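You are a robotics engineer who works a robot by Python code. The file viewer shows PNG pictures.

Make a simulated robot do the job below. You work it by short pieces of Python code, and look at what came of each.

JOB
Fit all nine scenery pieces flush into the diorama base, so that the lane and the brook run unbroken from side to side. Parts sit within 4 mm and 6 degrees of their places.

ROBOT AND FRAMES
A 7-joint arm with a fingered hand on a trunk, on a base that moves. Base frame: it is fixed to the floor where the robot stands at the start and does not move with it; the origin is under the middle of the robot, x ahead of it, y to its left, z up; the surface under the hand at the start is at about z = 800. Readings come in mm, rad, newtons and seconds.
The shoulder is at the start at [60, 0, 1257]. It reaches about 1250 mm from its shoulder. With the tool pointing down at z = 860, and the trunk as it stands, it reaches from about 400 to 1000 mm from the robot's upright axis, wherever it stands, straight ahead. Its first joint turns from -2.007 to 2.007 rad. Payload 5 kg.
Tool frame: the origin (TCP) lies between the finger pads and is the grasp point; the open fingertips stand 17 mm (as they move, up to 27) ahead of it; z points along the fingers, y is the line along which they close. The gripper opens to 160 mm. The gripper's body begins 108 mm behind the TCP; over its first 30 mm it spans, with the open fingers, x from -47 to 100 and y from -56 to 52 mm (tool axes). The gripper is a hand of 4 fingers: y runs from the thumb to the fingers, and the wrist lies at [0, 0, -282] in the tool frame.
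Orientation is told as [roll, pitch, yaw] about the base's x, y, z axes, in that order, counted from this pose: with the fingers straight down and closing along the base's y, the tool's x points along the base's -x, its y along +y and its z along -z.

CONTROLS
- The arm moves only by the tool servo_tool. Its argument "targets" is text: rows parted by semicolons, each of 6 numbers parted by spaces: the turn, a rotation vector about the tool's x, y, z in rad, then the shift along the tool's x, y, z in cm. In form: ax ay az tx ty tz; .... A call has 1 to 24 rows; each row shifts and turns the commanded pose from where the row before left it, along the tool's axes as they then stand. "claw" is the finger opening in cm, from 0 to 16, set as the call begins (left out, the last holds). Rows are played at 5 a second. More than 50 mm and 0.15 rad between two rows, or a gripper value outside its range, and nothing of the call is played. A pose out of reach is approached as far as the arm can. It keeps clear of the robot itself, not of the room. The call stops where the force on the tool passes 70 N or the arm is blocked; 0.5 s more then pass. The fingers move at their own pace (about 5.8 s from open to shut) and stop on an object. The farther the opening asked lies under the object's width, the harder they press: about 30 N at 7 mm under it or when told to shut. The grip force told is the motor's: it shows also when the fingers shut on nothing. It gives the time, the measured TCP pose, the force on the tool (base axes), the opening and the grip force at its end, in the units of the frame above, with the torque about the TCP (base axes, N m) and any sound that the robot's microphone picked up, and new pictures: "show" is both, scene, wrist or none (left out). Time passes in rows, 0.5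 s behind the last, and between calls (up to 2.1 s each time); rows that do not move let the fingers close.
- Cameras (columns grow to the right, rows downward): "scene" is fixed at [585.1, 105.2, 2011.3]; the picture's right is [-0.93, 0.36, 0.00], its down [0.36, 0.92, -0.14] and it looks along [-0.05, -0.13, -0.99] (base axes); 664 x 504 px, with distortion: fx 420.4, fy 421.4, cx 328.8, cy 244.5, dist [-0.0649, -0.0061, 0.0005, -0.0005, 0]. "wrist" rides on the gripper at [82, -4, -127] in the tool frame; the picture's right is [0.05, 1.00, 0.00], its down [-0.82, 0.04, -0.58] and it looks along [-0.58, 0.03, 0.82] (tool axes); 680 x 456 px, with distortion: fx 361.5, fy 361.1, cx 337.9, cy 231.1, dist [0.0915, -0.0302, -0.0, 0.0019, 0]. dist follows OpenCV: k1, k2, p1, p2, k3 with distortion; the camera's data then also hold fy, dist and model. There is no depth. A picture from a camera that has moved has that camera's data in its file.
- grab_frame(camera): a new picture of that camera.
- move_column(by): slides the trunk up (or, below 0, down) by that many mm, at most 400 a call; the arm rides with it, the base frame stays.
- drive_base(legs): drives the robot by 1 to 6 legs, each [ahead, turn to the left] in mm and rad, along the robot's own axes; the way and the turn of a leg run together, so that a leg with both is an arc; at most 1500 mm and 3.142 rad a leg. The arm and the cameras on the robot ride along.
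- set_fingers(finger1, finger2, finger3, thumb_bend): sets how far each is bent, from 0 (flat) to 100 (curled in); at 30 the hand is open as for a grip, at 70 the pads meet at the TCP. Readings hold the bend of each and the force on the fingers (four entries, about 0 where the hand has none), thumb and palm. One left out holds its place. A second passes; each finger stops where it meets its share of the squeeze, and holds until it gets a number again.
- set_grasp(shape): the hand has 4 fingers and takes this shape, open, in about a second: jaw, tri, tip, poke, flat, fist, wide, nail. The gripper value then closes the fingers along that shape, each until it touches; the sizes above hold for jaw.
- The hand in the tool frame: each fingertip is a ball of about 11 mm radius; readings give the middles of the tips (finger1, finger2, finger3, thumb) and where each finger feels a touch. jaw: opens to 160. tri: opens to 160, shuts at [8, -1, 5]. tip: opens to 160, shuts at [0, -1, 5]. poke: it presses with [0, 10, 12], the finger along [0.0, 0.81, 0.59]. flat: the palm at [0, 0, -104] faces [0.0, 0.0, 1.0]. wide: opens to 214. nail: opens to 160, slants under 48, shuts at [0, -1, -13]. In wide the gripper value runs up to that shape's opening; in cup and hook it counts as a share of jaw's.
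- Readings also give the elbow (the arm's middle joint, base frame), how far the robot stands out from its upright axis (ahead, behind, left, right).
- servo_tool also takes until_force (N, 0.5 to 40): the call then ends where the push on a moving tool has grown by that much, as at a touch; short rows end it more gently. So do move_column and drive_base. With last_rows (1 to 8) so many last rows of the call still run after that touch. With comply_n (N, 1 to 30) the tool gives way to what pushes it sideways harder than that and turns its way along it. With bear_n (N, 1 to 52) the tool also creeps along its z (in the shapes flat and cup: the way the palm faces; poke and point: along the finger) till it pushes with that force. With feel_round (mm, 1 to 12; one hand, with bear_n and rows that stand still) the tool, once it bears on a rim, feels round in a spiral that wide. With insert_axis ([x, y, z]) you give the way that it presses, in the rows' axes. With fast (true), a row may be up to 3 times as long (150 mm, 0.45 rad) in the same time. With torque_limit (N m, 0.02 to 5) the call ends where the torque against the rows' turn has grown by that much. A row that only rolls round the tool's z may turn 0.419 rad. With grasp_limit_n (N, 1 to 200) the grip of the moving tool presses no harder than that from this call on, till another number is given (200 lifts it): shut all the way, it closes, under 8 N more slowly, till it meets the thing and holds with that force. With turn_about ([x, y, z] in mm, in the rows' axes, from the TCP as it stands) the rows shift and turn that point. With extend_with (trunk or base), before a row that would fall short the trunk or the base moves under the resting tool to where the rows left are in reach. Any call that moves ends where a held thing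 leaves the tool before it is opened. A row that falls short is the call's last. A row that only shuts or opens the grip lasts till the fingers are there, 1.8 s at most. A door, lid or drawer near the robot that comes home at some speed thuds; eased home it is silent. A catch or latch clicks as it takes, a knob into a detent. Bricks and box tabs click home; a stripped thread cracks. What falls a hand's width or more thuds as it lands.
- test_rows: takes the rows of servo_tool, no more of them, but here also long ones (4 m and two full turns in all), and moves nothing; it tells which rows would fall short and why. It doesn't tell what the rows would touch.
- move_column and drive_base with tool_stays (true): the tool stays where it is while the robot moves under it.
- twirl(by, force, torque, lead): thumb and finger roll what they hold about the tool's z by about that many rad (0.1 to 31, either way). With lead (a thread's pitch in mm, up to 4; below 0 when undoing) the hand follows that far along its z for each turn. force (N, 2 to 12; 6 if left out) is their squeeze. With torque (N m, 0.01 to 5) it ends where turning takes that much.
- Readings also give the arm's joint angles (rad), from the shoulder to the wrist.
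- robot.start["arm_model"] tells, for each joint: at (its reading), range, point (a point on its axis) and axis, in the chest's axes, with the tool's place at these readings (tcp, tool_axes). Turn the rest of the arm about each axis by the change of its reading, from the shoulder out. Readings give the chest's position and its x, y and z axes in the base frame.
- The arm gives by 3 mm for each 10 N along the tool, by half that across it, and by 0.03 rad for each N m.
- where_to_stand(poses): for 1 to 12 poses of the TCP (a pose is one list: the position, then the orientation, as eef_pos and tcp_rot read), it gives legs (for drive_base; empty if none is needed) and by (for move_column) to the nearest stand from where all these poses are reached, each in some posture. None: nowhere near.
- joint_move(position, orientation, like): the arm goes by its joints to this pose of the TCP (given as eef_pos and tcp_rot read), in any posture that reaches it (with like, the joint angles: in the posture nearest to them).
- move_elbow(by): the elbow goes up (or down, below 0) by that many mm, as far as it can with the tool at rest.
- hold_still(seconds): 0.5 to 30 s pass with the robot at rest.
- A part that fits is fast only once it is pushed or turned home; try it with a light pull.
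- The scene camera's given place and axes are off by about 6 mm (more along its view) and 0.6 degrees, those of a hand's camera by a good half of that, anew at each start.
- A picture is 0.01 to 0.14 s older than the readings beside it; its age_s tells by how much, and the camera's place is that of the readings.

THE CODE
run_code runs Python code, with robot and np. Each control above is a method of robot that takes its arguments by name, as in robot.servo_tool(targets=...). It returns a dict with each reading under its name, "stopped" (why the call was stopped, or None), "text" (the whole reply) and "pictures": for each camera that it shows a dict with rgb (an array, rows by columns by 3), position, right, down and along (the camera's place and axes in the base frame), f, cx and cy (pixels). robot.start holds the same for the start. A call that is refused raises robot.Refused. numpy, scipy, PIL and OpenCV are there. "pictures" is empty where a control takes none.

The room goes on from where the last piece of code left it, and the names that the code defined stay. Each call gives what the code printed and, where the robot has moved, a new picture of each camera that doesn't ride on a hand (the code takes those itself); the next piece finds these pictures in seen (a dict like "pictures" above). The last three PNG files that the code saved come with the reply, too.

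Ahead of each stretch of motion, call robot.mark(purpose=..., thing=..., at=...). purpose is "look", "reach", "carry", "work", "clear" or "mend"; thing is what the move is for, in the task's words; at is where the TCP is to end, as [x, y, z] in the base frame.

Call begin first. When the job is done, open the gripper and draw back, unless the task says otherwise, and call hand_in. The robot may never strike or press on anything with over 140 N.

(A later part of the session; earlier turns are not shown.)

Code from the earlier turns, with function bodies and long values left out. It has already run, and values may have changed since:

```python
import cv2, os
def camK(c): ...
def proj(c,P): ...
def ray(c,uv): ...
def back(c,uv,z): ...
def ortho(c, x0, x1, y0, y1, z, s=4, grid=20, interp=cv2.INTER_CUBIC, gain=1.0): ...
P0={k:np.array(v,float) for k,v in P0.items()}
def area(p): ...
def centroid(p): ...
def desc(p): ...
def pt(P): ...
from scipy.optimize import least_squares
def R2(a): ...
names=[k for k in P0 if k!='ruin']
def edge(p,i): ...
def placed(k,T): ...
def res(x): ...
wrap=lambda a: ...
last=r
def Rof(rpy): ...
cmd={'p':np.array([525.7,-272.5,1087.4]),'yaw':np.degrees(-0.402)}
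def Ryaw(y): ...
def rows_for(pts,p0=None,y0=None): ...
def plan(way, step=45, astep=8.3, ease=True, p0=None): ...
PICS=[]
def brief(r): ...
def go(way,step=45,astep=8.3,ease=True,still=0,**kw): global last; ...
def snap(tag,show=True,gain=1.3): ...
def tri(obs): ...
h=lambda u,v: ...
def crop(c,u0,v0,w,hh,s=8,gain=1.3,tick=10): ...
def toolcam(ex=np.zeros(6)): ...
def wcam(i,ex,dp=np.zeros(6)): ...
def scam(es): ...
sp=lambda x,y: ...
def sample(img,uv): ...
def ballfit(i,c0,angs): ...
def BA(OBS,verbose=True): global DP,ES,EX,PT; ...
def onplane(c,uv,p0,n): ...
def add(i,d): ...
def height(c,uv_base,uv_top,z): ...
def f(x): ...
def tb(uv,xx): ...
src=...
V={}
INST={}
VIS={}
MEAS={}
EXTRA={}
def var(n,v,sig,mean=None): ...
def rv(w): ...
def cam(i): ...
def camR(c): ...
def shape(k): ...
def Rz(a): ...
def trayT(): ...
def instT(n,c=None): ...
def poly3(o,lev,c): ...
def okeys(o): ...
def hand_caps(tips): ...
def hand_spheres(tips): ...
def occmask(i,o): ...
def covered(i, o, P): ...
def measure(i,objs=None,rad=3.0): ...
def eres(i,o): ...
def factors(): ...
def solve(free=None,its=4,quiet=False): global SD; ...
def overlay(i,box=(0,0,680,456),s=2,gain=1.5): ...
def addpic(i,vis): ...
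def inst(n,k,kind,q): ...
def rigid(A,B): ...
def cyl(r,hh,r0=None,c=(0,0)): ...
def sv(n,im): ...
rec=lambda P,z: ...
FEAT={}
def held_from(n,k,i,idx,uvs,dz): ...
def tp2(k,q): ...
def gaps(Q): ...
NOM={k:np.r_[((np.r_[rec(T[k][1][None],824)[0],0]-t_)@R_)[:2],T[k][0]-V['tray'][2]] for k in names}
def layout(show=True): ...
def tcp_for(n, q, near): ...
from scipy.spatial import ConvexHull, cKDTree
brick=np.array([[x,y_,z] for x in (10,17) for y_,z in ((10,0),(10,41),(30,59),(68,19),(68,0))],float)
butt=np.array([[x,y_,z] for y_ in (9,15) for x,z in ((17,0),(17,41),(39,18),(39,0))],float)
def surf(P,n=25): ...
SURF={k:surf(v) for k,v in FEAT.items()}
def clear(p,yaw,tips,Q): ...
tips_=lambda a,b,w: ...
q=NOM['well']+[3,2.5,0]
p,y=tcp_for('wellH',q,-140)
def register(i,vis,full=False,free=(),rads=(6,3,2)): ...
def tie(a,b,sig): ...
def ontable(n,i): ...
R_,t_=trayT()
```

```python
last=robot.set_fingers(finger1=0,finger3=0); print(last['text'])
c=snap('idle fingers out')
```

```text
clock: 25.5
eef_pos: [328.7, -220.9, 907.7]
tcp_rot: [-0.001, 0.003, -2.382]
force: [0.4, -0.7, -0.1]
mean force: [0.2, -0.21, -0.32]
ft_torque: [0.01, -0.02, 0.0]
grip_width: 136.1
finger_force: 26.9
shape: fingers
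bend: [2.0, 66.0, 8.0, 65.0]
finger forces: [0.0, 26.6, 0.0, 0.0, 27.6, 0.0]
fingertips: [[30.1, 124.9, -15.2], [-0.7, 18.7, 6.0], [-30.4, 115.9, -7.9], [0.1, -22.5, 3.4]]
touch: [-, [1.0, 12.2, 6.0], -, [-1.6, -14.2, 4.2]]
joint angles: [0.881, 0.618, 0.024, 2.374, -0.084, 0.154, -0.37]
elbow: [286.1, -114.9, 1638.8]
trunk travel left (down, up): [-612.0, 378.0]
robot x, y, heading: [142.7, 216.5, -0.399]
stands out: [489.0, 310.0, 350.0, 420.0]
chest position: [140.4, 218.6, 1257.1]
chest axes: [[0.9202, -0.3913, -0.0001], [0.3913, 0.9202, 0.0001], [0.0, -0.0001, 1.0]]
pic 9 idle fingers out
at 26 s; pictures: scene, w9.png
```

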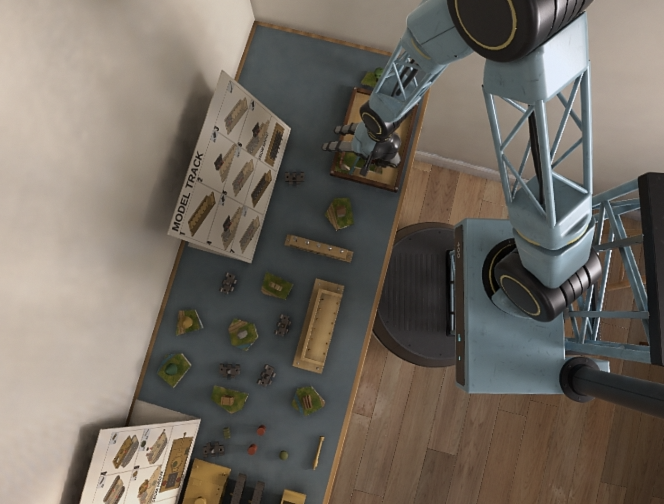

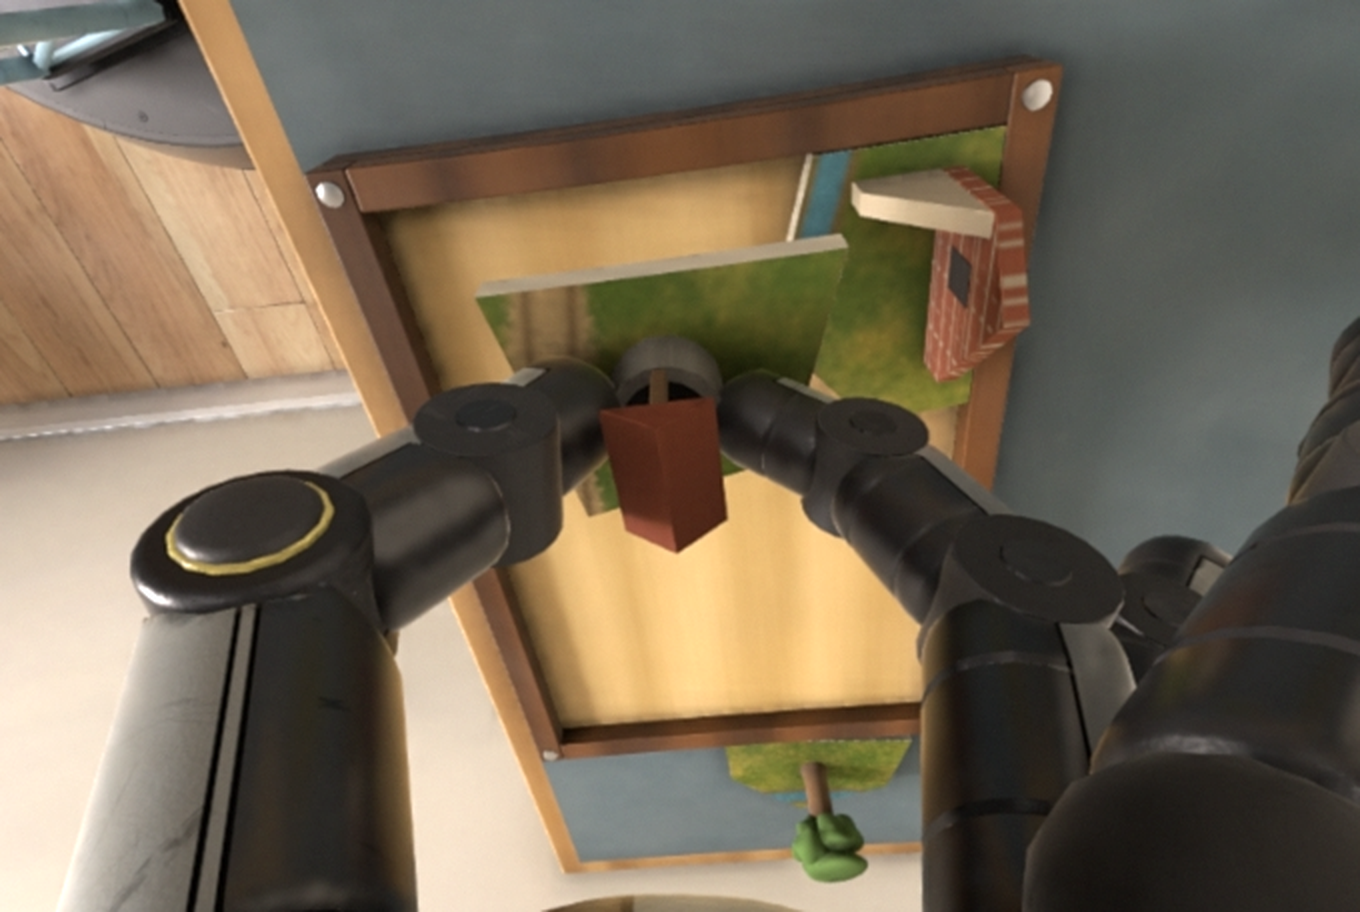

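```python
src2=r'''
def eres(i,o):
    M=MEAS[(i,o)]; c=cam(i); top=poly3(o,'top',c); bot=poly3(o,'bot',c); e=M[:,0].astype(int); n=len(top)
    Q=np.stack([top,bot])-c['position']; l=M[:,1].astype(int)
    A=Q[l,e]; B=Q[l,(e+1)%n]
    if o in('rin','rout'):
        d=B-A; d/=np.linalg.norm(d,axis=1,keepdims=True); nr=np.c_[d[:,1],-d[:,0],0*d[:,0]]*(-1 if o=='rin' else 1)
        al=np.arctan2((A*nr).sum(1),-A[:,2]); r=V['bev'][0]
        off=np.where(al>0,r*(np.sin(al)+np.cos(al)-1)/np.cos(al),V['bev'][1])*(l==0)
        A=A-nr*off[:,None]; B=B-nr*off[:,None]
    N=np.cross(A,B)@c['R'].T
    x=cv2.undistortPointsIter(np.ascontiguousarray(M[:,2:4]).reshape(-1,1,2),camK(c),c['dist'],None,None,(1,8,0)).reshape(-1,2)
    r=((N[:,:2]*x).sum(1)+N[:,2])/np.linalg.norm(N[:,:2],axis=1)*c['f']
    if o in('rin','rout'): r=r*np.where((al<=0)&(l==0),0.4,1)
    return r
def okeys(o):
    if o in('rin','rout'): return ['tray','z','bev']
    return [('sh',INST[o][0]),('pose',o),'z']+(['tray'] if INST[o][1]=='placed' else [])
def intray(n,i):
    c=cam(i); Rh,th=instT(n,c); R,t=trayT(); M=R.T@Rh; d=R.T@(th-t)
    return np.r_[d[:2],np.arctan2(M[1,0],M[0,0])],d[2]-V['z'][2],np.degrees(M[:2,2])
def placedQ(): return {INST[n][0]:V[('pose',n)] for n in PLACED}
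def report(n,i):
    k=INST[n][0]; q,dz,tilt=intray(n,i); Q=placedQ(); Q[k]=q
    print(k,'at',q[:2].round(2),round(np.degrees(q[2]),2),'dz',round(dz,2),'tilt',tilt.round(2),{(b if a==k else a):g.round(2).tolist() for (a,b),g in gaps(Q).items() if k in(a,b)})
    return q,dz
'''
exec(src2); var('bev',[1,0.5],[0.7,0.7]); PLACED=['ruin']
register(9,['wellH2','rin','rout','ruin'],True)
for k in ('ex','in','z','tray','bev'): print(k,V[k].round(4),SD[k].round(4))
print(shape('ruin').round(1))
q,dz=report('wellH2',9)
for z in (870,850,843): print(z,clear([*cmd['p'][:2],z],cmd['yaw'],last['fingertips'],{'ruin':np.zeros(3)}))
go([[*cmd['p'][:2],cmd['p'][2]-dz+3,cmd['yaw']]],step=8,until_force=4)
c=snap('well low')
register(10,['wellH2','rin','rout','ruin']); report('wellH2',10); print(last['bend'])
```

```text
fit 0.209 2311
fit 0.208 2307
dp [-0.   -0.05  0.07] [ 0.01 -0.    0.02] {'wellH2': (76, 0.08), 'rin': (192, 0.13), 'rout': (168, 0.16), 'ruin': (36, 0.08)}
ex [ 1.6598  0.7212 -3.2959  0.0015 -0.005  -0.0004] [0.5417 0.4414 0.7076 0.0019 0.0019 0.0019]
in [-0.0001 -0.015   0.2562  0.0015] [0.0024 0.5754 0.9376 0.0037]
z [810.8312   8.922   -0.0668] [0.5529 0.1606 0.2343]
tray [ 423.1799 -251.8074    2.511   179.253   259.0986   12.2697  823.5578] [0.3147 0.3113 0.0023 0.5094 0.847  0.2487 0.7871]
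bev [1.0178 0.7291] [0.4821 0.2038]
[[50.8  0.3]
 [65.5 52.2]
 [33.3 89.7]
 [ 0.5 86.2]
 [ 0.4  0.4]]
well at [94.98 30.36] -33.68 dz 66.19 tilt [-0.05  0.19] {'ruin': [1.95, 1.39], 'wall0': [2.88, 3.45]}
870 {}
850 {'ruin': [9.0, 19.0, 18.0, 67.0]}
843 {'ruin': [6.0, 16.0, 15.0, 66.0]}
t 28.5 pos [328.0, -219.5, 845.8] rot [  -0.06    0.17 -136.48] F [-0.3, -0.2, -1.1] w 137.5 ff 26.8 [0.0, 26.7, 0.0, 0.1, 27.6, 0.0] stop None | cmd [ 328.2 -220.1  844.8] -136.4
pic 10 well low
dp [ 0.39 -1.08 -0.77] [-0.01 -0.02  0.04] {'wellH2': (79, 0.22), 'rin': (160, 0.18), 'rout': (141, 0.26), 'ruin': (28, 0.08)}
well at [95.44 30.24] -33.65 dz 3.45 tilt [-0.02  0.19] {'ruin': [2.44, 1.85], 'wall0': [2.74, 3.34]}
[1.0, 66.0, 6.0, 65.0]
at 28 s; pictures: scene, w10.png
```

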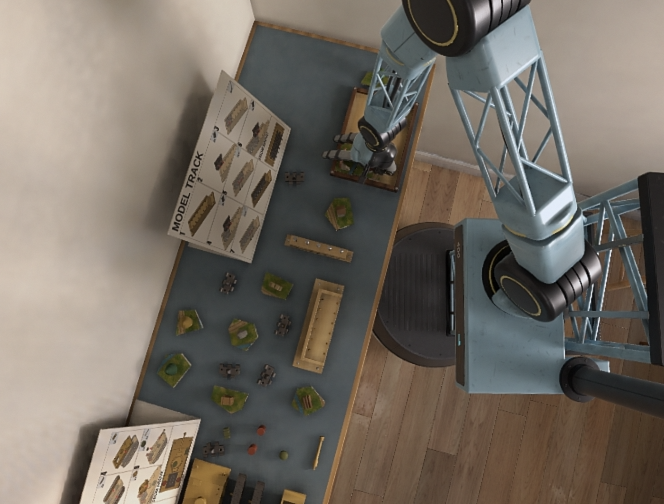

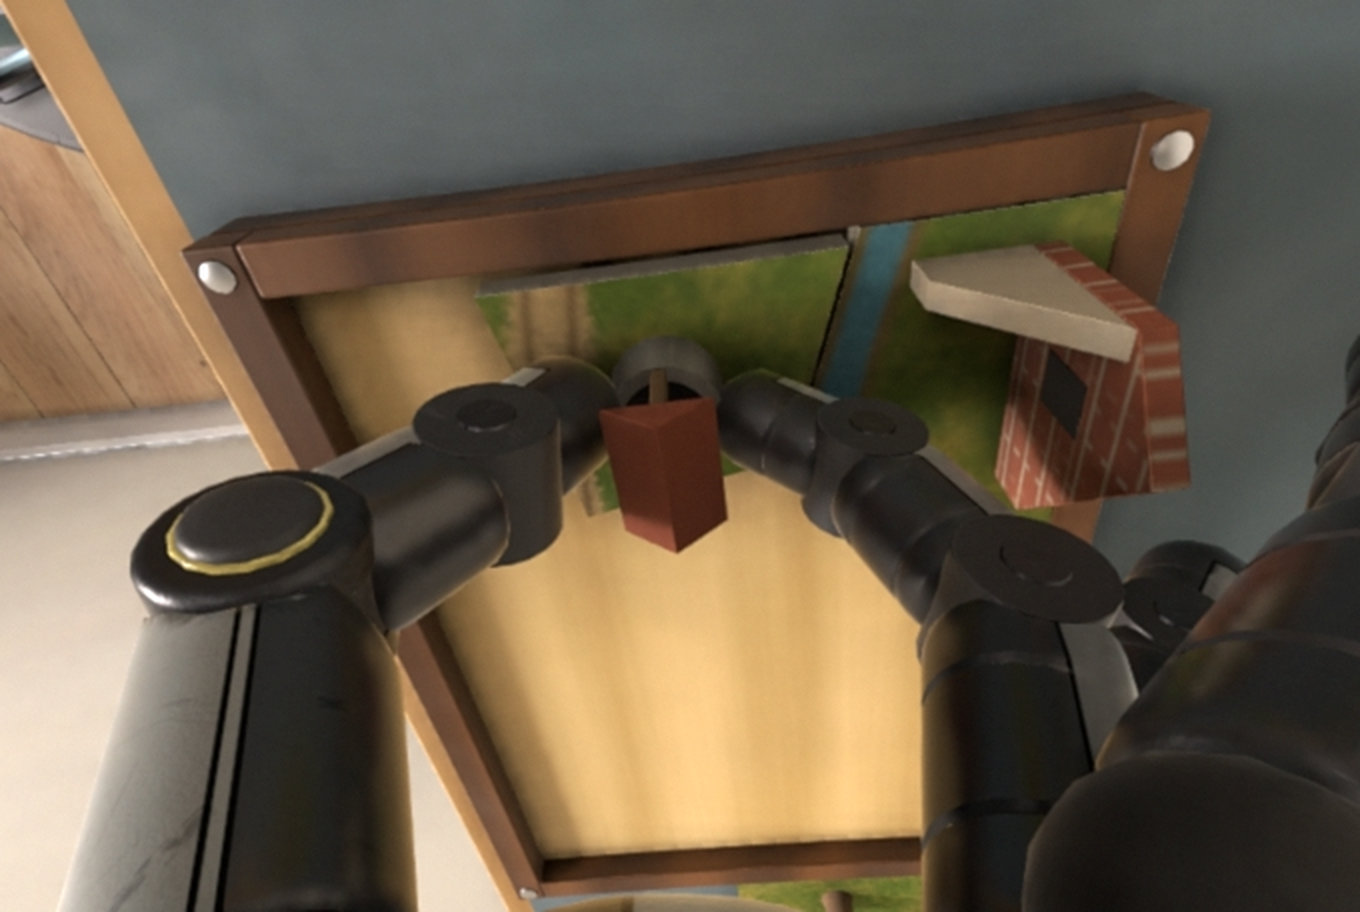

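```python
solve(its=2); 
def target(k,want,q0):
    # pose that gives the wanted gaps
    def f(q):
        Q=placedQ(); Q[k]=q; G={(b if a==k else a):g for (a,b),g in gaps(Q).items() if k in(a,b)}
        return np.r_[np.concatenate([G[n]-w for n,w in want.items()]),(q-q0)*[.02,.02,.5]]
    s=least_squares(f,q0); print('target',s.x[:2].round(2),np.degrees(s.x[2]).round(2),'res',s.fun[:-3].round(2)); return s.x
def shift_to(n,i,qt,dzt):
    q,dz,_=intray(n,i); p0,y0=tcp_for(n,q,cmd['yaw']); p1,y1=tcp_for(n,qt,cmd['yaw'])
    return [*(cmd['p']+p1-p0+[0,0,dzt-dz]),cmd['yaw']+y1-y0]
q,dz=report('wellH2',10)
qt=target('well',{'ruin':0.3,'wall0':0.1},q)
go([shift_to('wellH2',10,qt,1.0)],step=2,still=2); print(last.get('mean force'))
c=snap('well in corner',show=False)
register(11,['wellH2','rin','rout','ruin']); report('wellH2',11)
sv('c0',crop(PICS[11],220,90,260,130,5,1.6,tick=1000))
```

```text
fit 0.212 2715
well at [95.4  30.25] -33.62 dz 3.46 tilt [-0.04  0.18] {'ruin': [2.42, 1.83], 'wall0': [2.7, 3.35]}
target [92.77 27.3 ] -34.14 res [ 0.05 -0.05  0.04 -0.03]
t 29.8 pos [331.9, -221.1, 843.0] rot [  -0.06    0.11 -136.88] F [-1.1, -0.3, 0.6] w 137.6 ff 27.8 [0.0, 26.6, 0.1, 0.0, 29.0, 0.0] stop None | cmd [ 332.  -219.3  842.3] -136.92
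[-0.75, 0.0, -0.46]
pic 11 well in corner
dp [ 0.52  1.55 -0.08] [ 0.    0.01 -0.03] {'wellH2': (40, 0.9), 'rin': (152, 0.17), 'rout': (123, 0.11), 'ruin': (25, 0.14)}
well at [92.5  27.32] -34.09 dz 1.08 tilt [-0.08  0.12] {'ruin': [0.12, -0.03], 'wall0': [0.11, 0.11]}
at 30 s; pictures: scene, c0.png
```

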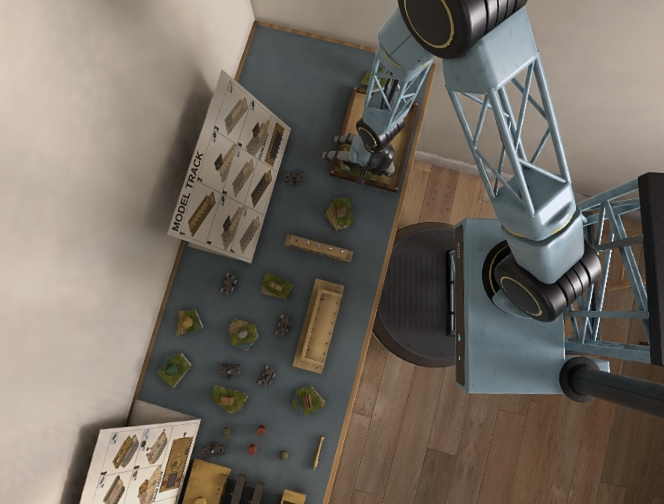

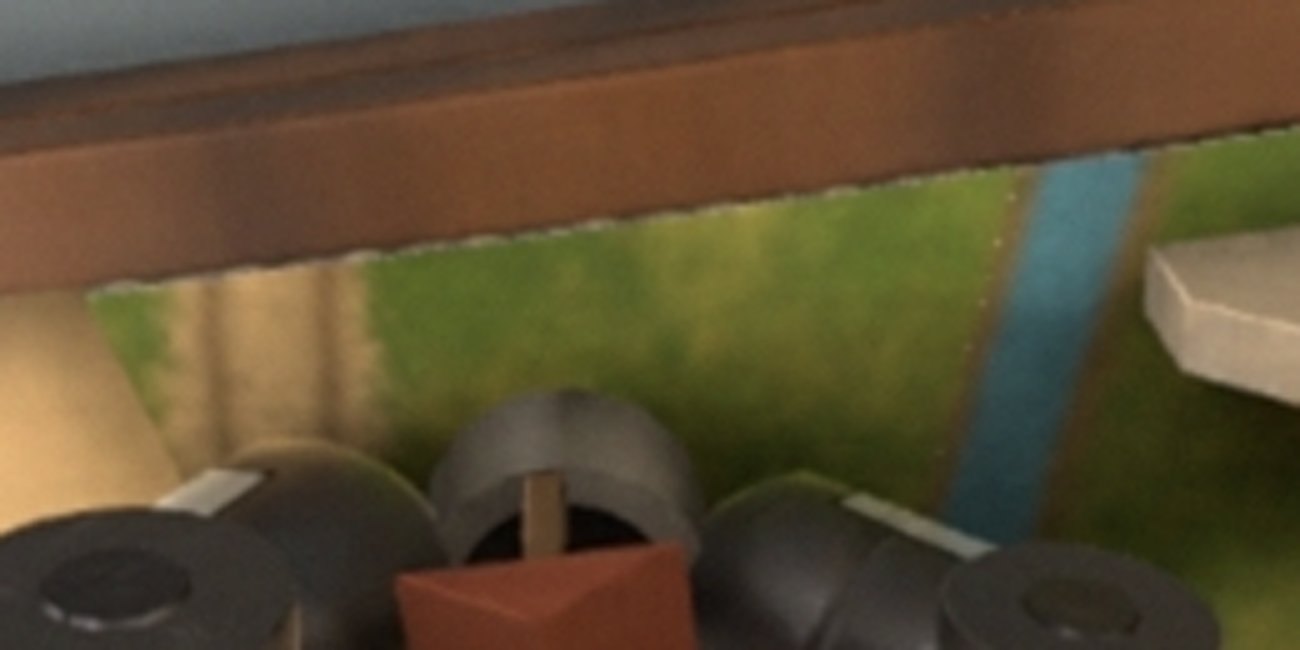

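```python
MEAS.pop((11,'wellH2'),None); MEAS.pop((10,'wellH2'),None)
def addpic(i,vis): 
    m=np.zeros(6)
    if 'cmd' in PICS[i] and np.linalg.norm(PICS[i]['r']['force'])<2.5: m[:3]=0.5*(PICS[i]['cmd'][0]-np.array(PICS[i]['r']['eef_pos']))
    var(('dp',i),V.get(('dp',i),m),[.5]*3+[.0012]*3,m)
    VIS[i]=list(vis)
for i in VIS: addpic(i,VIS[i])
robot.mark(purpose='work',thing='scenery piece with the well',at=[332,-219,841])
go([[*cmd['p'][:2],cmd['p'][2]-2.0,cmd['yaw']]],still=2); print(last.get('mean force'),last['ft_torque'])
```

```text
t 30.5 pos [331.8, -219.5, 842.6] rot [   0.06    0.11 -136.88] F [0.0, 1.2, 4.5] w 137.6 ff 28.1 [0.0, 27.2, 0.0, 0.0, 30.3, 0.1] stop None | cmd [ 332.  -219.3  840.3] -136.92
[-0.69, 1.15, 3.89] [0.0, -0.01, -0.02]
at 31 s; pictures: scene
```

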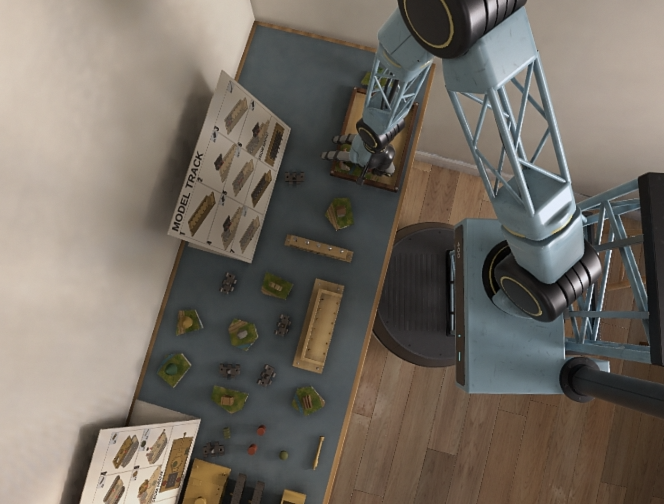

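```python
robot.mark(purpose='clear',thing='scenery piece with the well',at=[332,-219,915])
last=robot.set_fingers(finger2=61,thumb_bend=60); brief(last); print(last['fingertips'])
assert last['finger forces'][4]<3
go([[*cmd['p'][:2],918,cmd['yaw']]],step=25)
c=snap('well placed',show=False)
inst('wellP','well','placed',intray('wellH2',11)[0]); PLACED.append('wellP')
register(12,['rin','rout']+PLACED,True,[('pose','wellP')]); report('wellP',12)
sv('c0',overlay(12)); sv('c1',crop(PICS[12],220,50,260,190,5,1.6,tick=1000))
print('pin',tri([(cam(0),h(1213,188)),(cam(1),h(1142,104))]),tri([(cam(1),h(1092,185)),(cam(3),h(464,665)),(cam(5),h(459,869))]))
```

```text
t 31.8 pos [332.8, -220.0, 843.6] rot [   0.29    0.   -136.94] F [0.5, -0.5, 5.7] w 148.5 ff 3.0 [0.1, 5.9, 0.0, 0.0, 0.1, 0.0] stop None | cmd [ 332.  -219.3  840.3] -136.92
[[29.9, 125.7, -16.8], [0.4, 28.3, 6.8], [-30.8, 125.5, -15.5], [0.6, -33.4, 3.5]]
t 33.3 pos [331.8, -219.2, 918.8] rot [  -0.06    0.17 -137.11] F [-0.5, -0.7, 0.3] w 147.5 ff 0.2 [0.1, 0.1, 0.0, 0.0, 0.0, 0.1] stop None | cmd [ 332.  -219.3  918. ] -136.92
pic 12 well placed
fit 0.201 3385
fit 0.201 3388
dp [ 0.47  0.31 -0.28] [ 0.03 -0.01  0.09] {'rin': (181, 0.14), 'rout': (167, 0.09), 'ruin': (41, 0.27), 'wellP': (63, 0.14)}
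well at [93.28 27.17] -34.11 dz 0.0 tilt [0. 0.] {'ruin': [0.8, 0.95], 'wall0': [-0.03, -0.02]}
pin (array([ 522.23748216, -140.61872746,  993.24277133]), [array([ 3.1, 10.3]), array([-7.8, -8.7])]) (array([ 581.70087729, -115.15932513,  895.2429523 ]), [array([-9.2, -5. ]), array([32.6, 28.1]), array([-81.6, -25.8])])
at 33 s; pictures: scene, c0.png, c1.png
```

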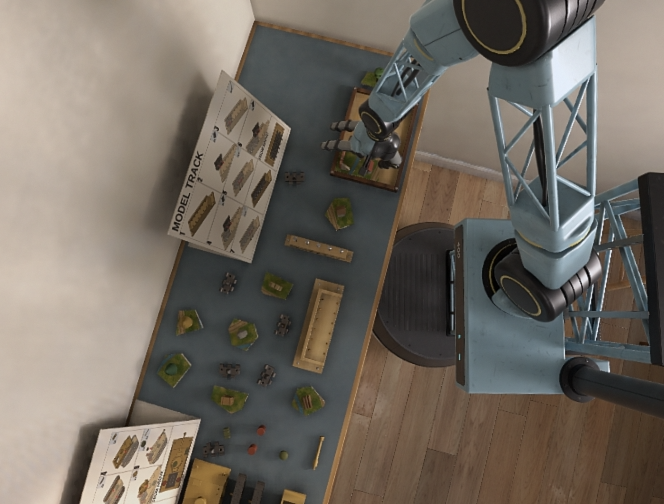

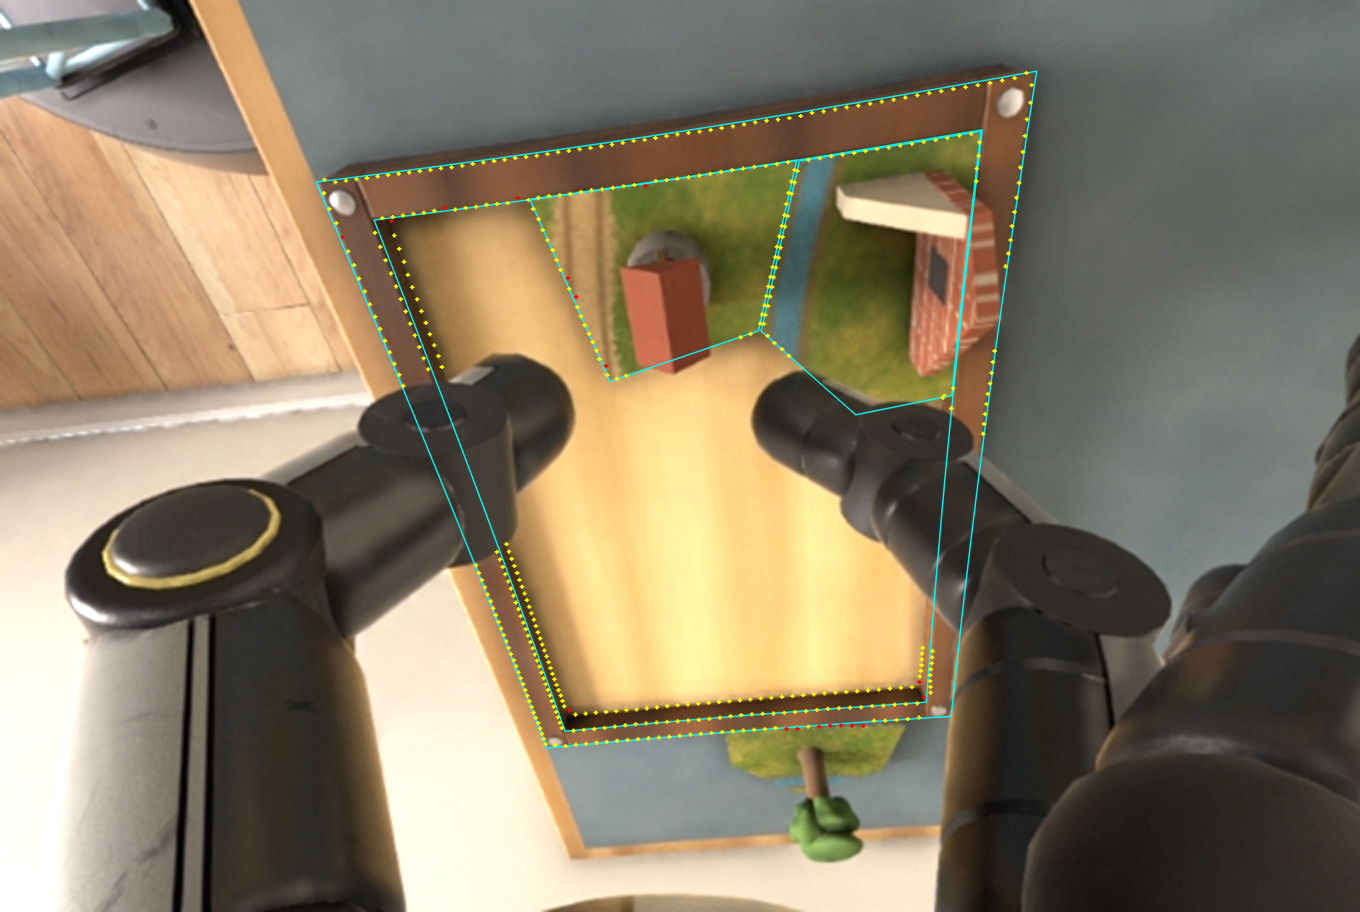

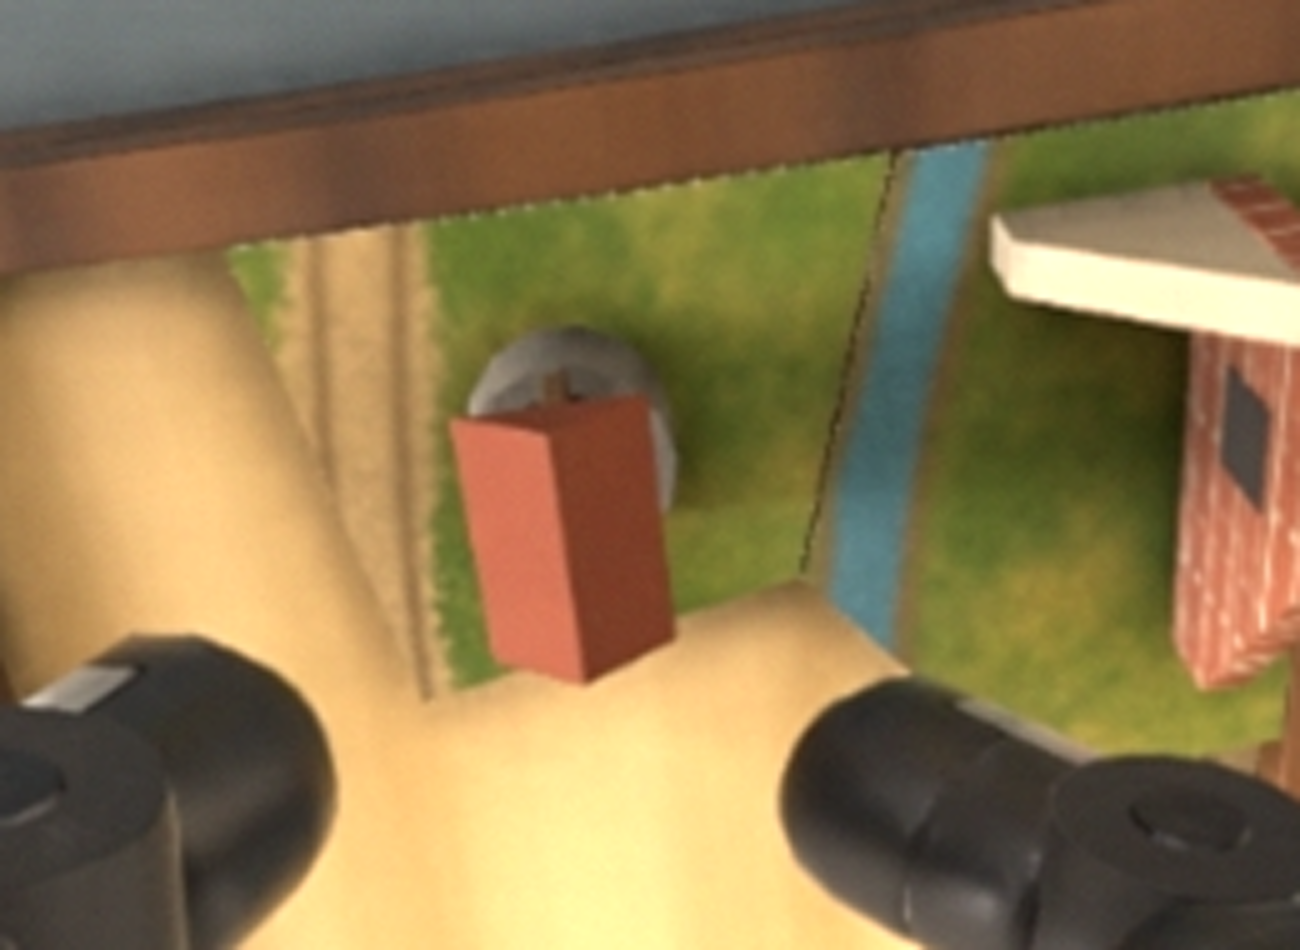

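```python
print('pin',tri([(cam(0),h(1213,188)),(cam(1),h(1203,15)),(cam('s'),sp(551,-60))]))
def newscene(k=None):
    s=robot.grab_frame(camera='scene')['pictures']['scene']; c=cam('s'); c['rgb']=s['rgb']; return c
cs=newscene()
# refresh the scene-based starting poses with the calibrated scene camera
for k in names:
    if k not in('well','house'):
        p=rec(P0[k],V['z'][0]); c_=centroid(p); var(('sh',k),(p-c_).ravel(),2.0); inst(k+'0',k,'table',[*c_,0]); print(k,c_.round(1))
def sceneview(ks):
    cs=newscene(); x0,x1,y0,y1,s=400,1120,-220,400,1.6
    im=ortho(cs,x0,x1,y0,y1,811,s=s,grid=50,gain=1.5)
    for k in ks:
        p=poly3(k,'top',None); cv2.polylines(im,[np.c_[(p[:,0]-x0)*s,(y1-p[:,1])*s].astype(np.int32)],True,(0,255,255),1)
    return im
sv('c0',sceneview([k+'0' for k in names if k!='well']))
sv('c1',crop(PICS[1],590,80,85,75,10,1.8))
```

```text
pin (array([546.50928682, -55.53939377, 867.44694966]), [array([ 0.6, -0.3]), array([ 0.6, -2.4]), array([-0.7, -0. ])])
tree [ 193.4 -474.7]
gate [699.1   0.7]
hay [965.5   4.5]
rock [832.3  90.4]
fir [1044.6  110.7]
crate [927.  242.3]
logs [727.  323.7]
at 33 s; pictures: c0.png, c1.png
```

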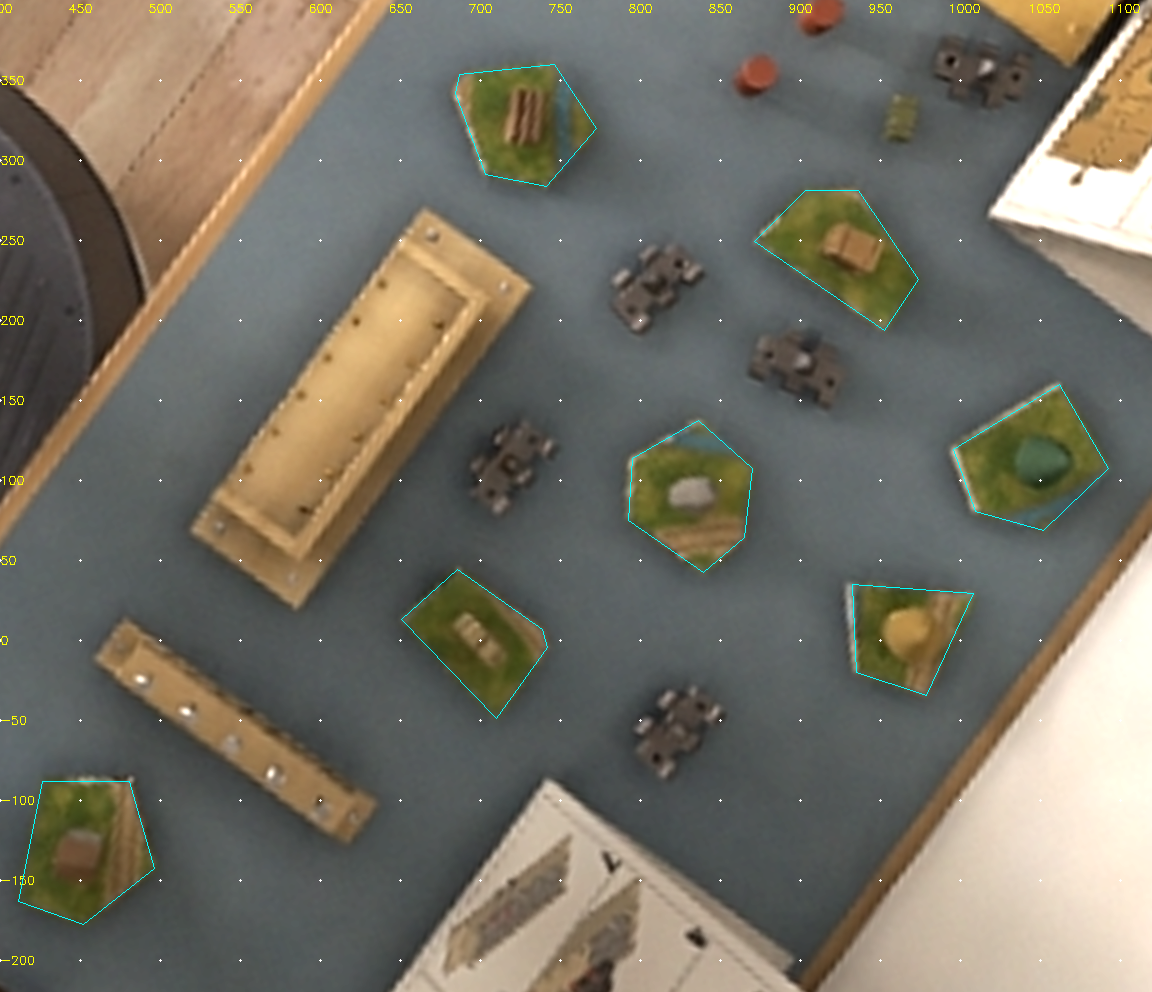

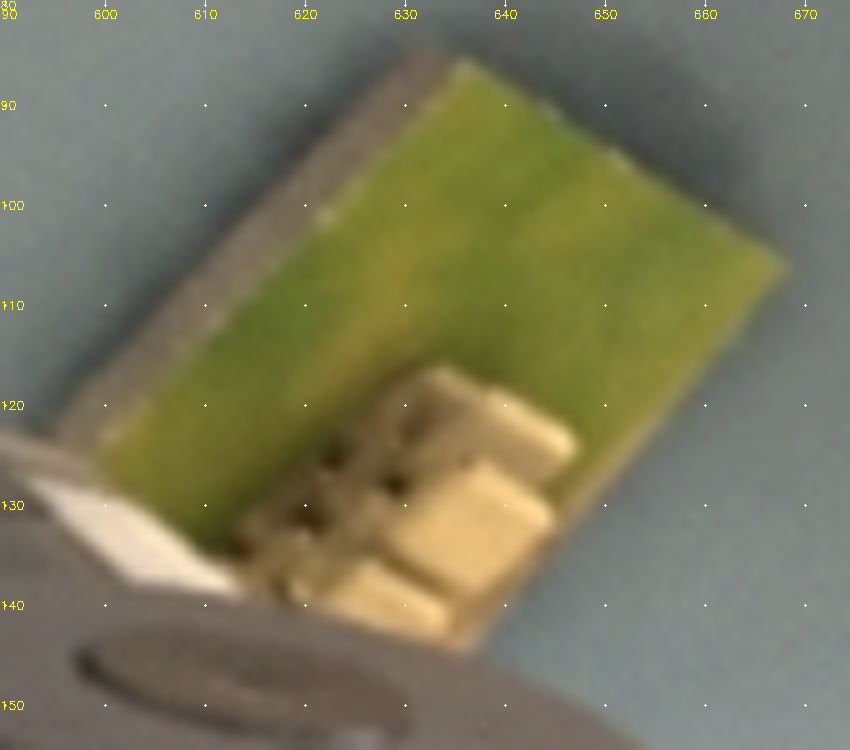

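```python
robot.mark(purpose='reach',thing='scenery piece with the sandbags',at=[699,1,831])
go([[560,-80,930,-85],[695,5,905,-47]],claw=3.4)
print(last['shape'],last['bend'],last['fingertips'])
c=snap('above gate',show=False); i=len(PICS)-1
addpic(i,['gate0']); sv('c0',overlay(i))
```

```text
t 36.1 pos [696.3, 4.4, 905.2] rot [ -0.23  -0.23 -47.21] F [0.0, 0.5, 0.3] w 34.8 ff 0.0 [0.0, 0.0, 0.0, 0.1, 0.1, 0.0] stop None | cmd [695.   5. 905.] -47.0
tip [1.0, 62.0, 5.0, 61.0] [[29.7, 125.2, -14.8], [-0.4, 26.4, 6.2], [-29.6, 118.7, -10.2], [0.0, -29.6, 4.1]]
pic 13 above gate
at 36 s; pictures: scene, c0.png
```

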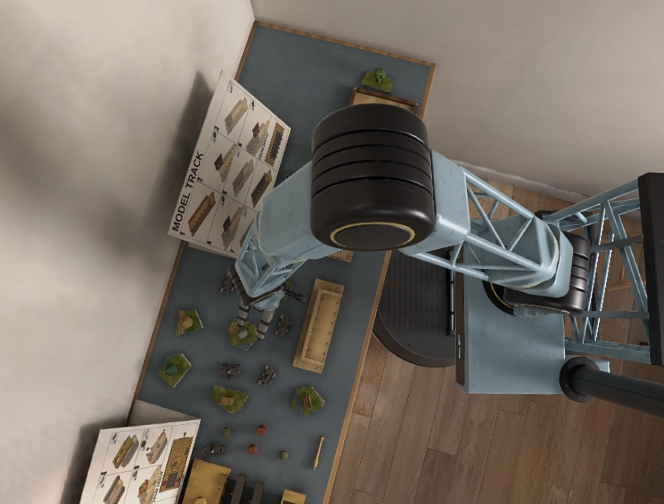

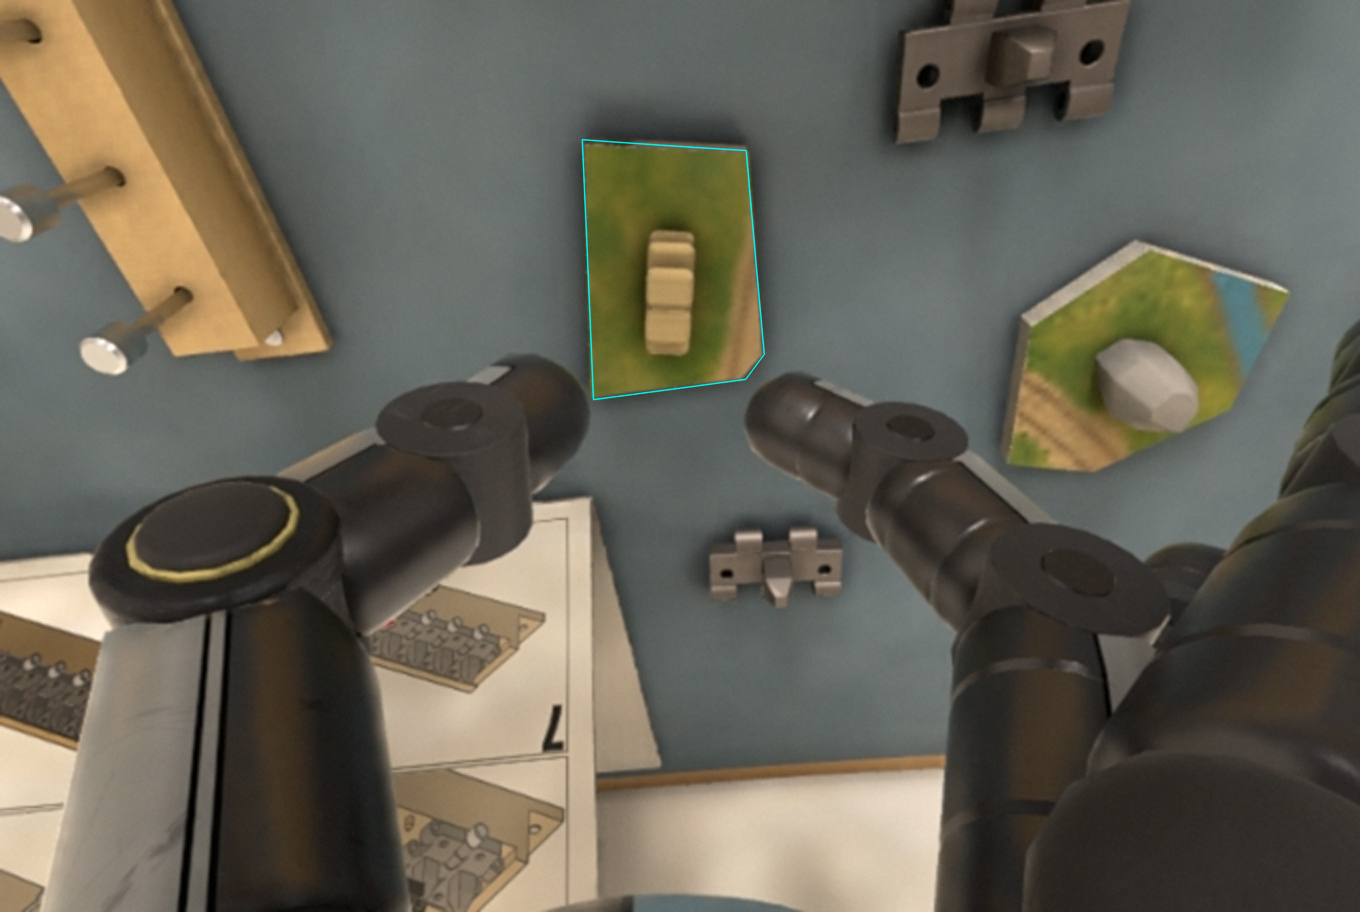

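```python
FEAT['gate']=np.array([[a,b,z] for a in(-18,18) for b in(-7.5,7.5) for z in(0,26)],float)@Rz(np.radians(-48)).T
def regtable(i,ns,full=True):
    addpic(i,ns)
    for rad,fr in ((7,[('pose',n) for n in ns]),(4,[('pose',n) for n in ns]+[('sh',INST[n][0]) for n in ns]),(2.5,[('pose',n) for n in ns]+[('sh',INST[n][0]) for n in ns])):
        measure(i,rad=rad); solve(fr+[('dp',i)],quiet=True)
    if full: solve(its=2)
    for n in ns: print(n,V[('pose',n)].round(3),desc(shape(INST[n][0])),np.bincount(MEAS[(i,n)][:,0].astype(int)) if (i,n) in MEAS else None)
regtable(13,['gate0','rock0'])
VIS[1].append('gate0'); measure(1,['gate0'],rad=4); solve(its=2)
print(tri([(cam(13),h(648,269)),(cam(1),(637.7,126.3))]),tri([(cam(13),h(692,269)),(cam(1),(645,131))]))
sv('c0',overlay(13,(280,55,380,190),4)); sv('c1',np.hstack([crop(PICS[13],305,105,60,85,9),crop(PICS[13],535,150,80,85,9)]))
layout()
```

```text
fit 0.201 3536
gate0 [698.975   0.326  -0.015] <v0:101> 47.5 <v1:89> 84.0 <v2:79> 54.1 <v3:133> 11.5 <v4:137> 64.5 [23 23 14  3 19]
rock0 [831.493  89.701  -0.022] <v0:108> 48.2 <v1:120> 38.4 <v2:125> 56.4 <v3:103> 32.3 <v4:138> 44.5 <v5:125> 44.5 [ 0 20 28  7  3  8]
fit 0.202 3554
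(array([686.65324582,   4.71662524, 830.41522221]), [array([0.4, 1.1]), array([ 0.2, -0.7])]) (array([696.17401916,  13.39369098, 828.36437638]), [array([0.4, 1.1]), array([ 0.2, -0.7])])
gap [-0.03  0.85] rms 0.93
tree [ 24.7 133.1] 129.5
house [145.2 120.8] -170.0
well [92.9 28. ] -34.3
gate [152.2  41.3] 136.1
hay [ 98.7 230.9] 4.8
rock [ 87.5 163.9] 84.2
fir [ 33.3 217.8] 58.3
crate [152.9 209.7] 125.0
logs [79.7 90.1] -173.7
at 36 s; pictures: c0.png, c1.png
```

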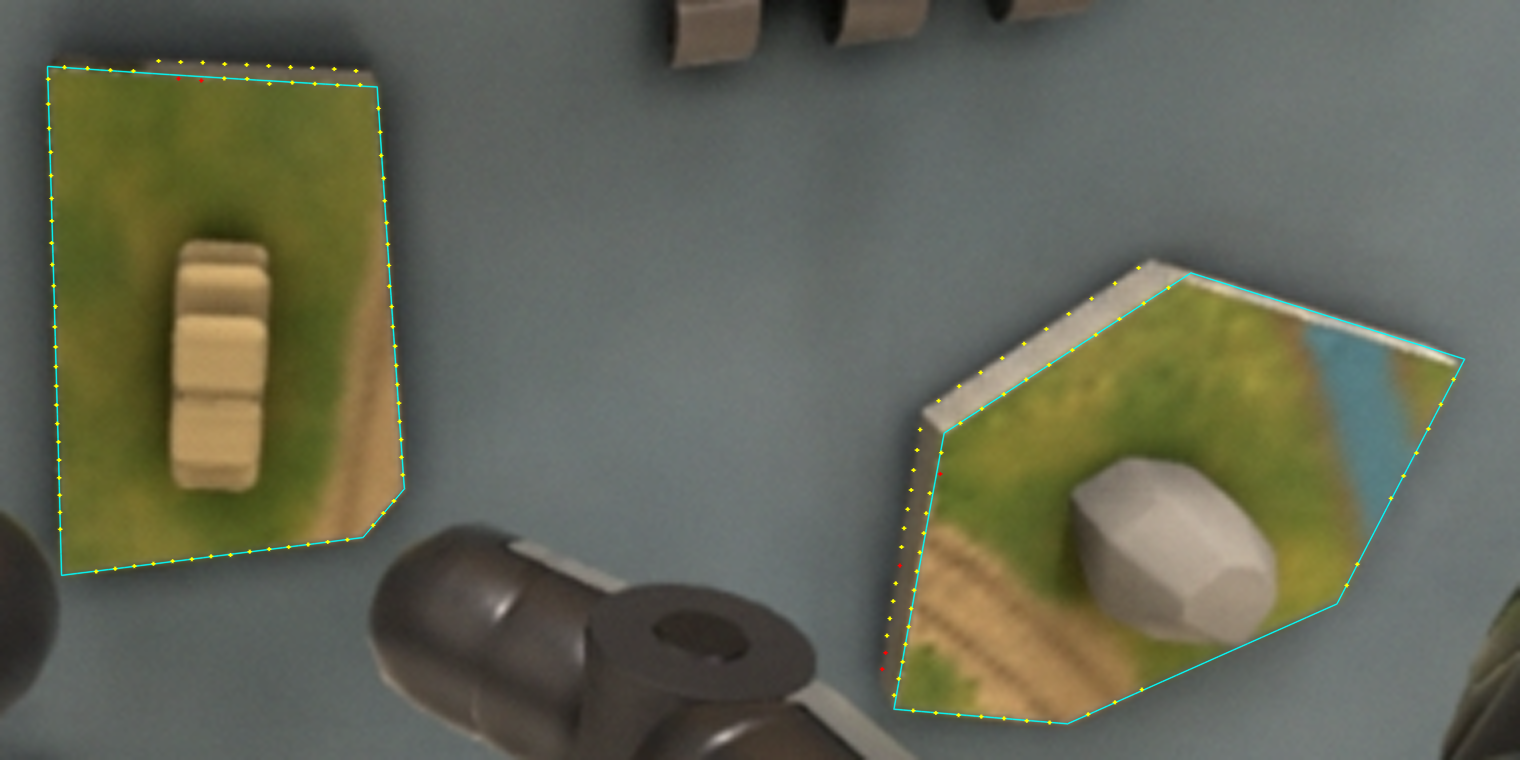

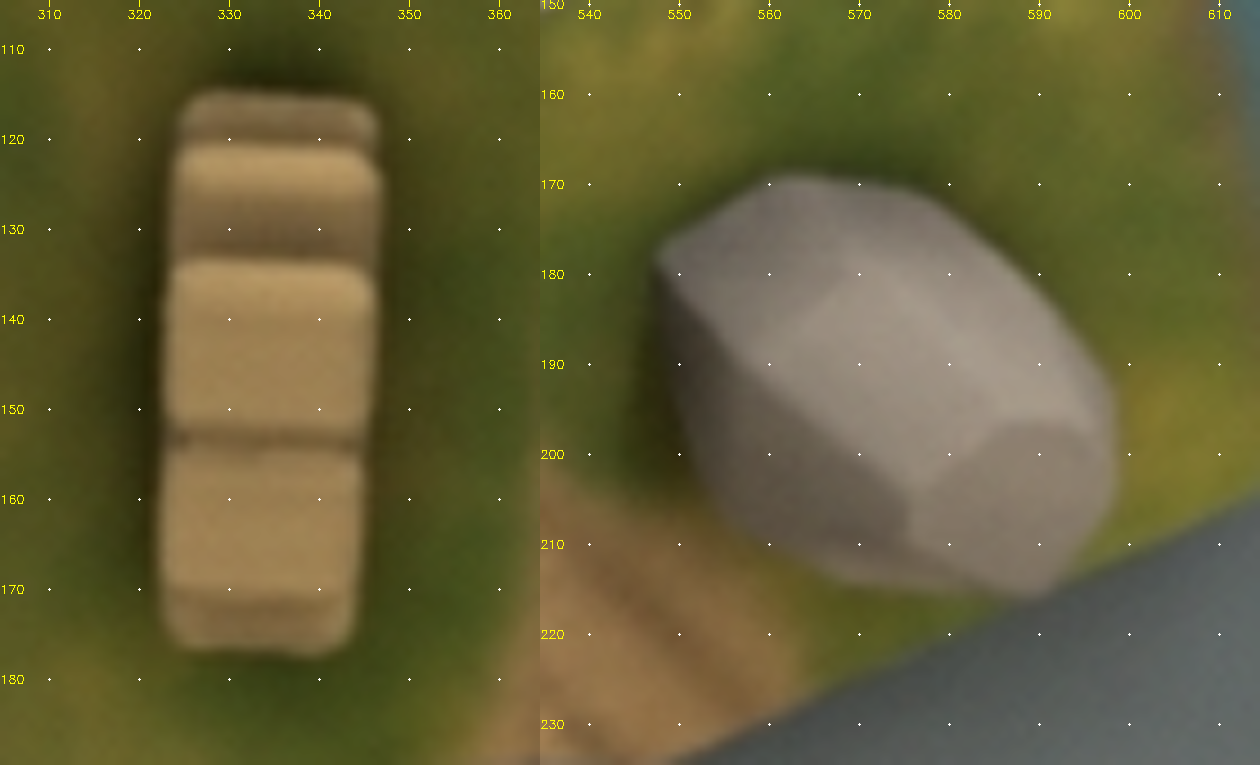

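```python
import re
ms=src[src.index('def measure('):src.index('def eres(')]
ms=ms.replace("if side and 0.7<wd[j]<3.0 and not cov[j]: continue","nar=side and 0.7<wd[j]<3.0 and not cov[j]\n                    if nar and (lev=='bot' or o not in INST): continue")
ms=ms.replace("gr=np.linalg.norm(gaussian_filter(pr,(2.5,0),order=(1,0)),axis=1)*5","gr=np.linalg.norm(gaussian_filter(pr,(2.5,0),order=(1,0)),axis=1)*5\n                    if nar: gr=np.maximum(0,gaussian_filter(pr[:,2]/(pr[:,:2].mean(1)+3),2.5,order=1))*5*80")
ms=ms.replace("2.0 if cov[j] else","2.0 if cov[j] or nar else")
exec(ms)
regtable(13,['gate0','rock0'])
c=cam(13); P=back(c,[(334,153),(334.8,134),(333,171)],830); print(P.round(1),np.degrees(np.arctan2(*(P[2]-P[1])[1::-1])))
FEAT['gate']=np.array([[a,b,z] for a in(-18,18) for b in(-7,7) for z in(0,20)],float)@Rz(np.radians(-46)).T; SURF['gate']=surf(FEAT['gate'])
roof=np.array([[a,b,z] for a in(-15,15) for b,z in((-10.7,33),(10.7,33),(0,41))],float)@Rz(np.radians(123.3)-V[('pose','well0')][2]).T
SURF['well']=np.vstack([surf(cyl(13,16)),surf(roof)])
qt=target('gate',{'wall0':0.3,'wall1':0.3},NOM['gate']); Q=placedQ(); Q['gate']=qt; print(gaps(Q))
R_,t_=trayT(); pp=t_+R_@np.r_[qt[:2],0]; yy=wrap(-47+np.degrees(V['tray'][2]+qt[2]-V[('pose','gate0')][2])); print(pp,yy)
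for hz in (19.5,21):
  for dy in (0,-8):
    for tp in (tips_(95,100,10),tips_(124,124,10),tips_(124,124,24)): print(hz,dy,tp[0][1],tp[1][1],clear(pp+[0,0,hz],yy+dy,tp,placedQ()))
```

```text
fit 0.202 3558
gate0 [699.056   0.33   -0.014] <v0:101> 47.5 <v1:89> 83.9 <v2:79> 54.1 <v3:133> 11.5 <v4:137> 64.6 [24 22 14  3 19]
rock0 [831.767  89.18   -0.021] <v0:108> 49.5 <v1:120> 37.1 <v2:125> 56.2 <v3:103> 32.0 <v4:139> 44.3 <v5:124> 43.7 [ 8 18 28  7  3  6]
[[698.5   1.1 830. ]
 [690.5   9.6 830. ]
 [706.6  -7.6 830. ]] -47.09930141177054
target [152.93  40.79] -223.8 res [ 0.17 -0.17 -0.09  0.1 ]
{('ruin', 'well'): array([0.80456623, 0.93788271]), ('well', 'gate'): array([0.60669467, 0.58380189]), ('well', 'wall0'): array([-0.02384967, -0.01007273]), ('gate', 'wall0'): array([0.46825201, 0.13194784]), ('gate', 'wall1'): array([0.2050543 , 0.39523932])}
[ 275.21963315 -194.35114207  823.49034581] -126.13690468592412
19.5 0 95 15.0 {'ruin': [7.0, 70.0, 25.0, 121.0], 'well': [7.0, 0.0, 24.0, 52.0]}
19.5 0 124 15.0 {'ruin': [-8.0, 70.0, 5.0, 121.0], 'well': [26.0, 0.0, 36.0, 52.0]}
19.5 0 124 22.0 {'ruin': [-8.0, 66.0, 5.0, 128.0], 'well': [26.0, -5.0, 36.0, 59.0]}
19.5 -8 95 15.0 {'ruin': [7.0, 72.0, 33.0, 120.0], 'well': [10.0, 1.0, 32.0, 52.0]}
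19.5 -8 124 15.0 {'ruin': [-3.0, 72.0, 18.0, 120.0], 'well': [29.0, 1.0, 42.0, 52.0]}
19.5 -8 124 22.0 {'ruin': [-3.0, 68.0, 18.0, 127.0], 'well': [29.0, -3.0, 42.0, 59.0]}
21 0 95 15.0 {'ruin': [7.0, 71.0, 25.0, 121.0], 'well': [7.0, 1.0, 24.0, 52.0]}
21 0 124 15.0 {'ruin': [-7.0, 71.0, 6.0, 121.0], 'well': [27.0, 1.0, 37.0, 52.0]}
21 0 124 22.0 {'ruin': [-7.0, 66.0, 6.0, 128.0], 'well': [27.0, -4.0, 37.0, 59.0]}
21 -8 95 15.0 {'ruin': [7.0, 73.0, 33.0, 120.0], 'well': [10.0, 2.0, 33.0, 52.0]}
21 -8 124 15.0 {'ruin': [-3.0, 73.0, 19.0, 120.0], 'well': [30.0, 2.0, 43.0, 52.0]}
21 -8 124 22.0 {'ruin': [-3.0, 69.0, 19.0, 127.0], 'well': [30.0, -3.0, 43.0, 59.0]}
at 36 s; pictures: none, as the robot has not moved
```

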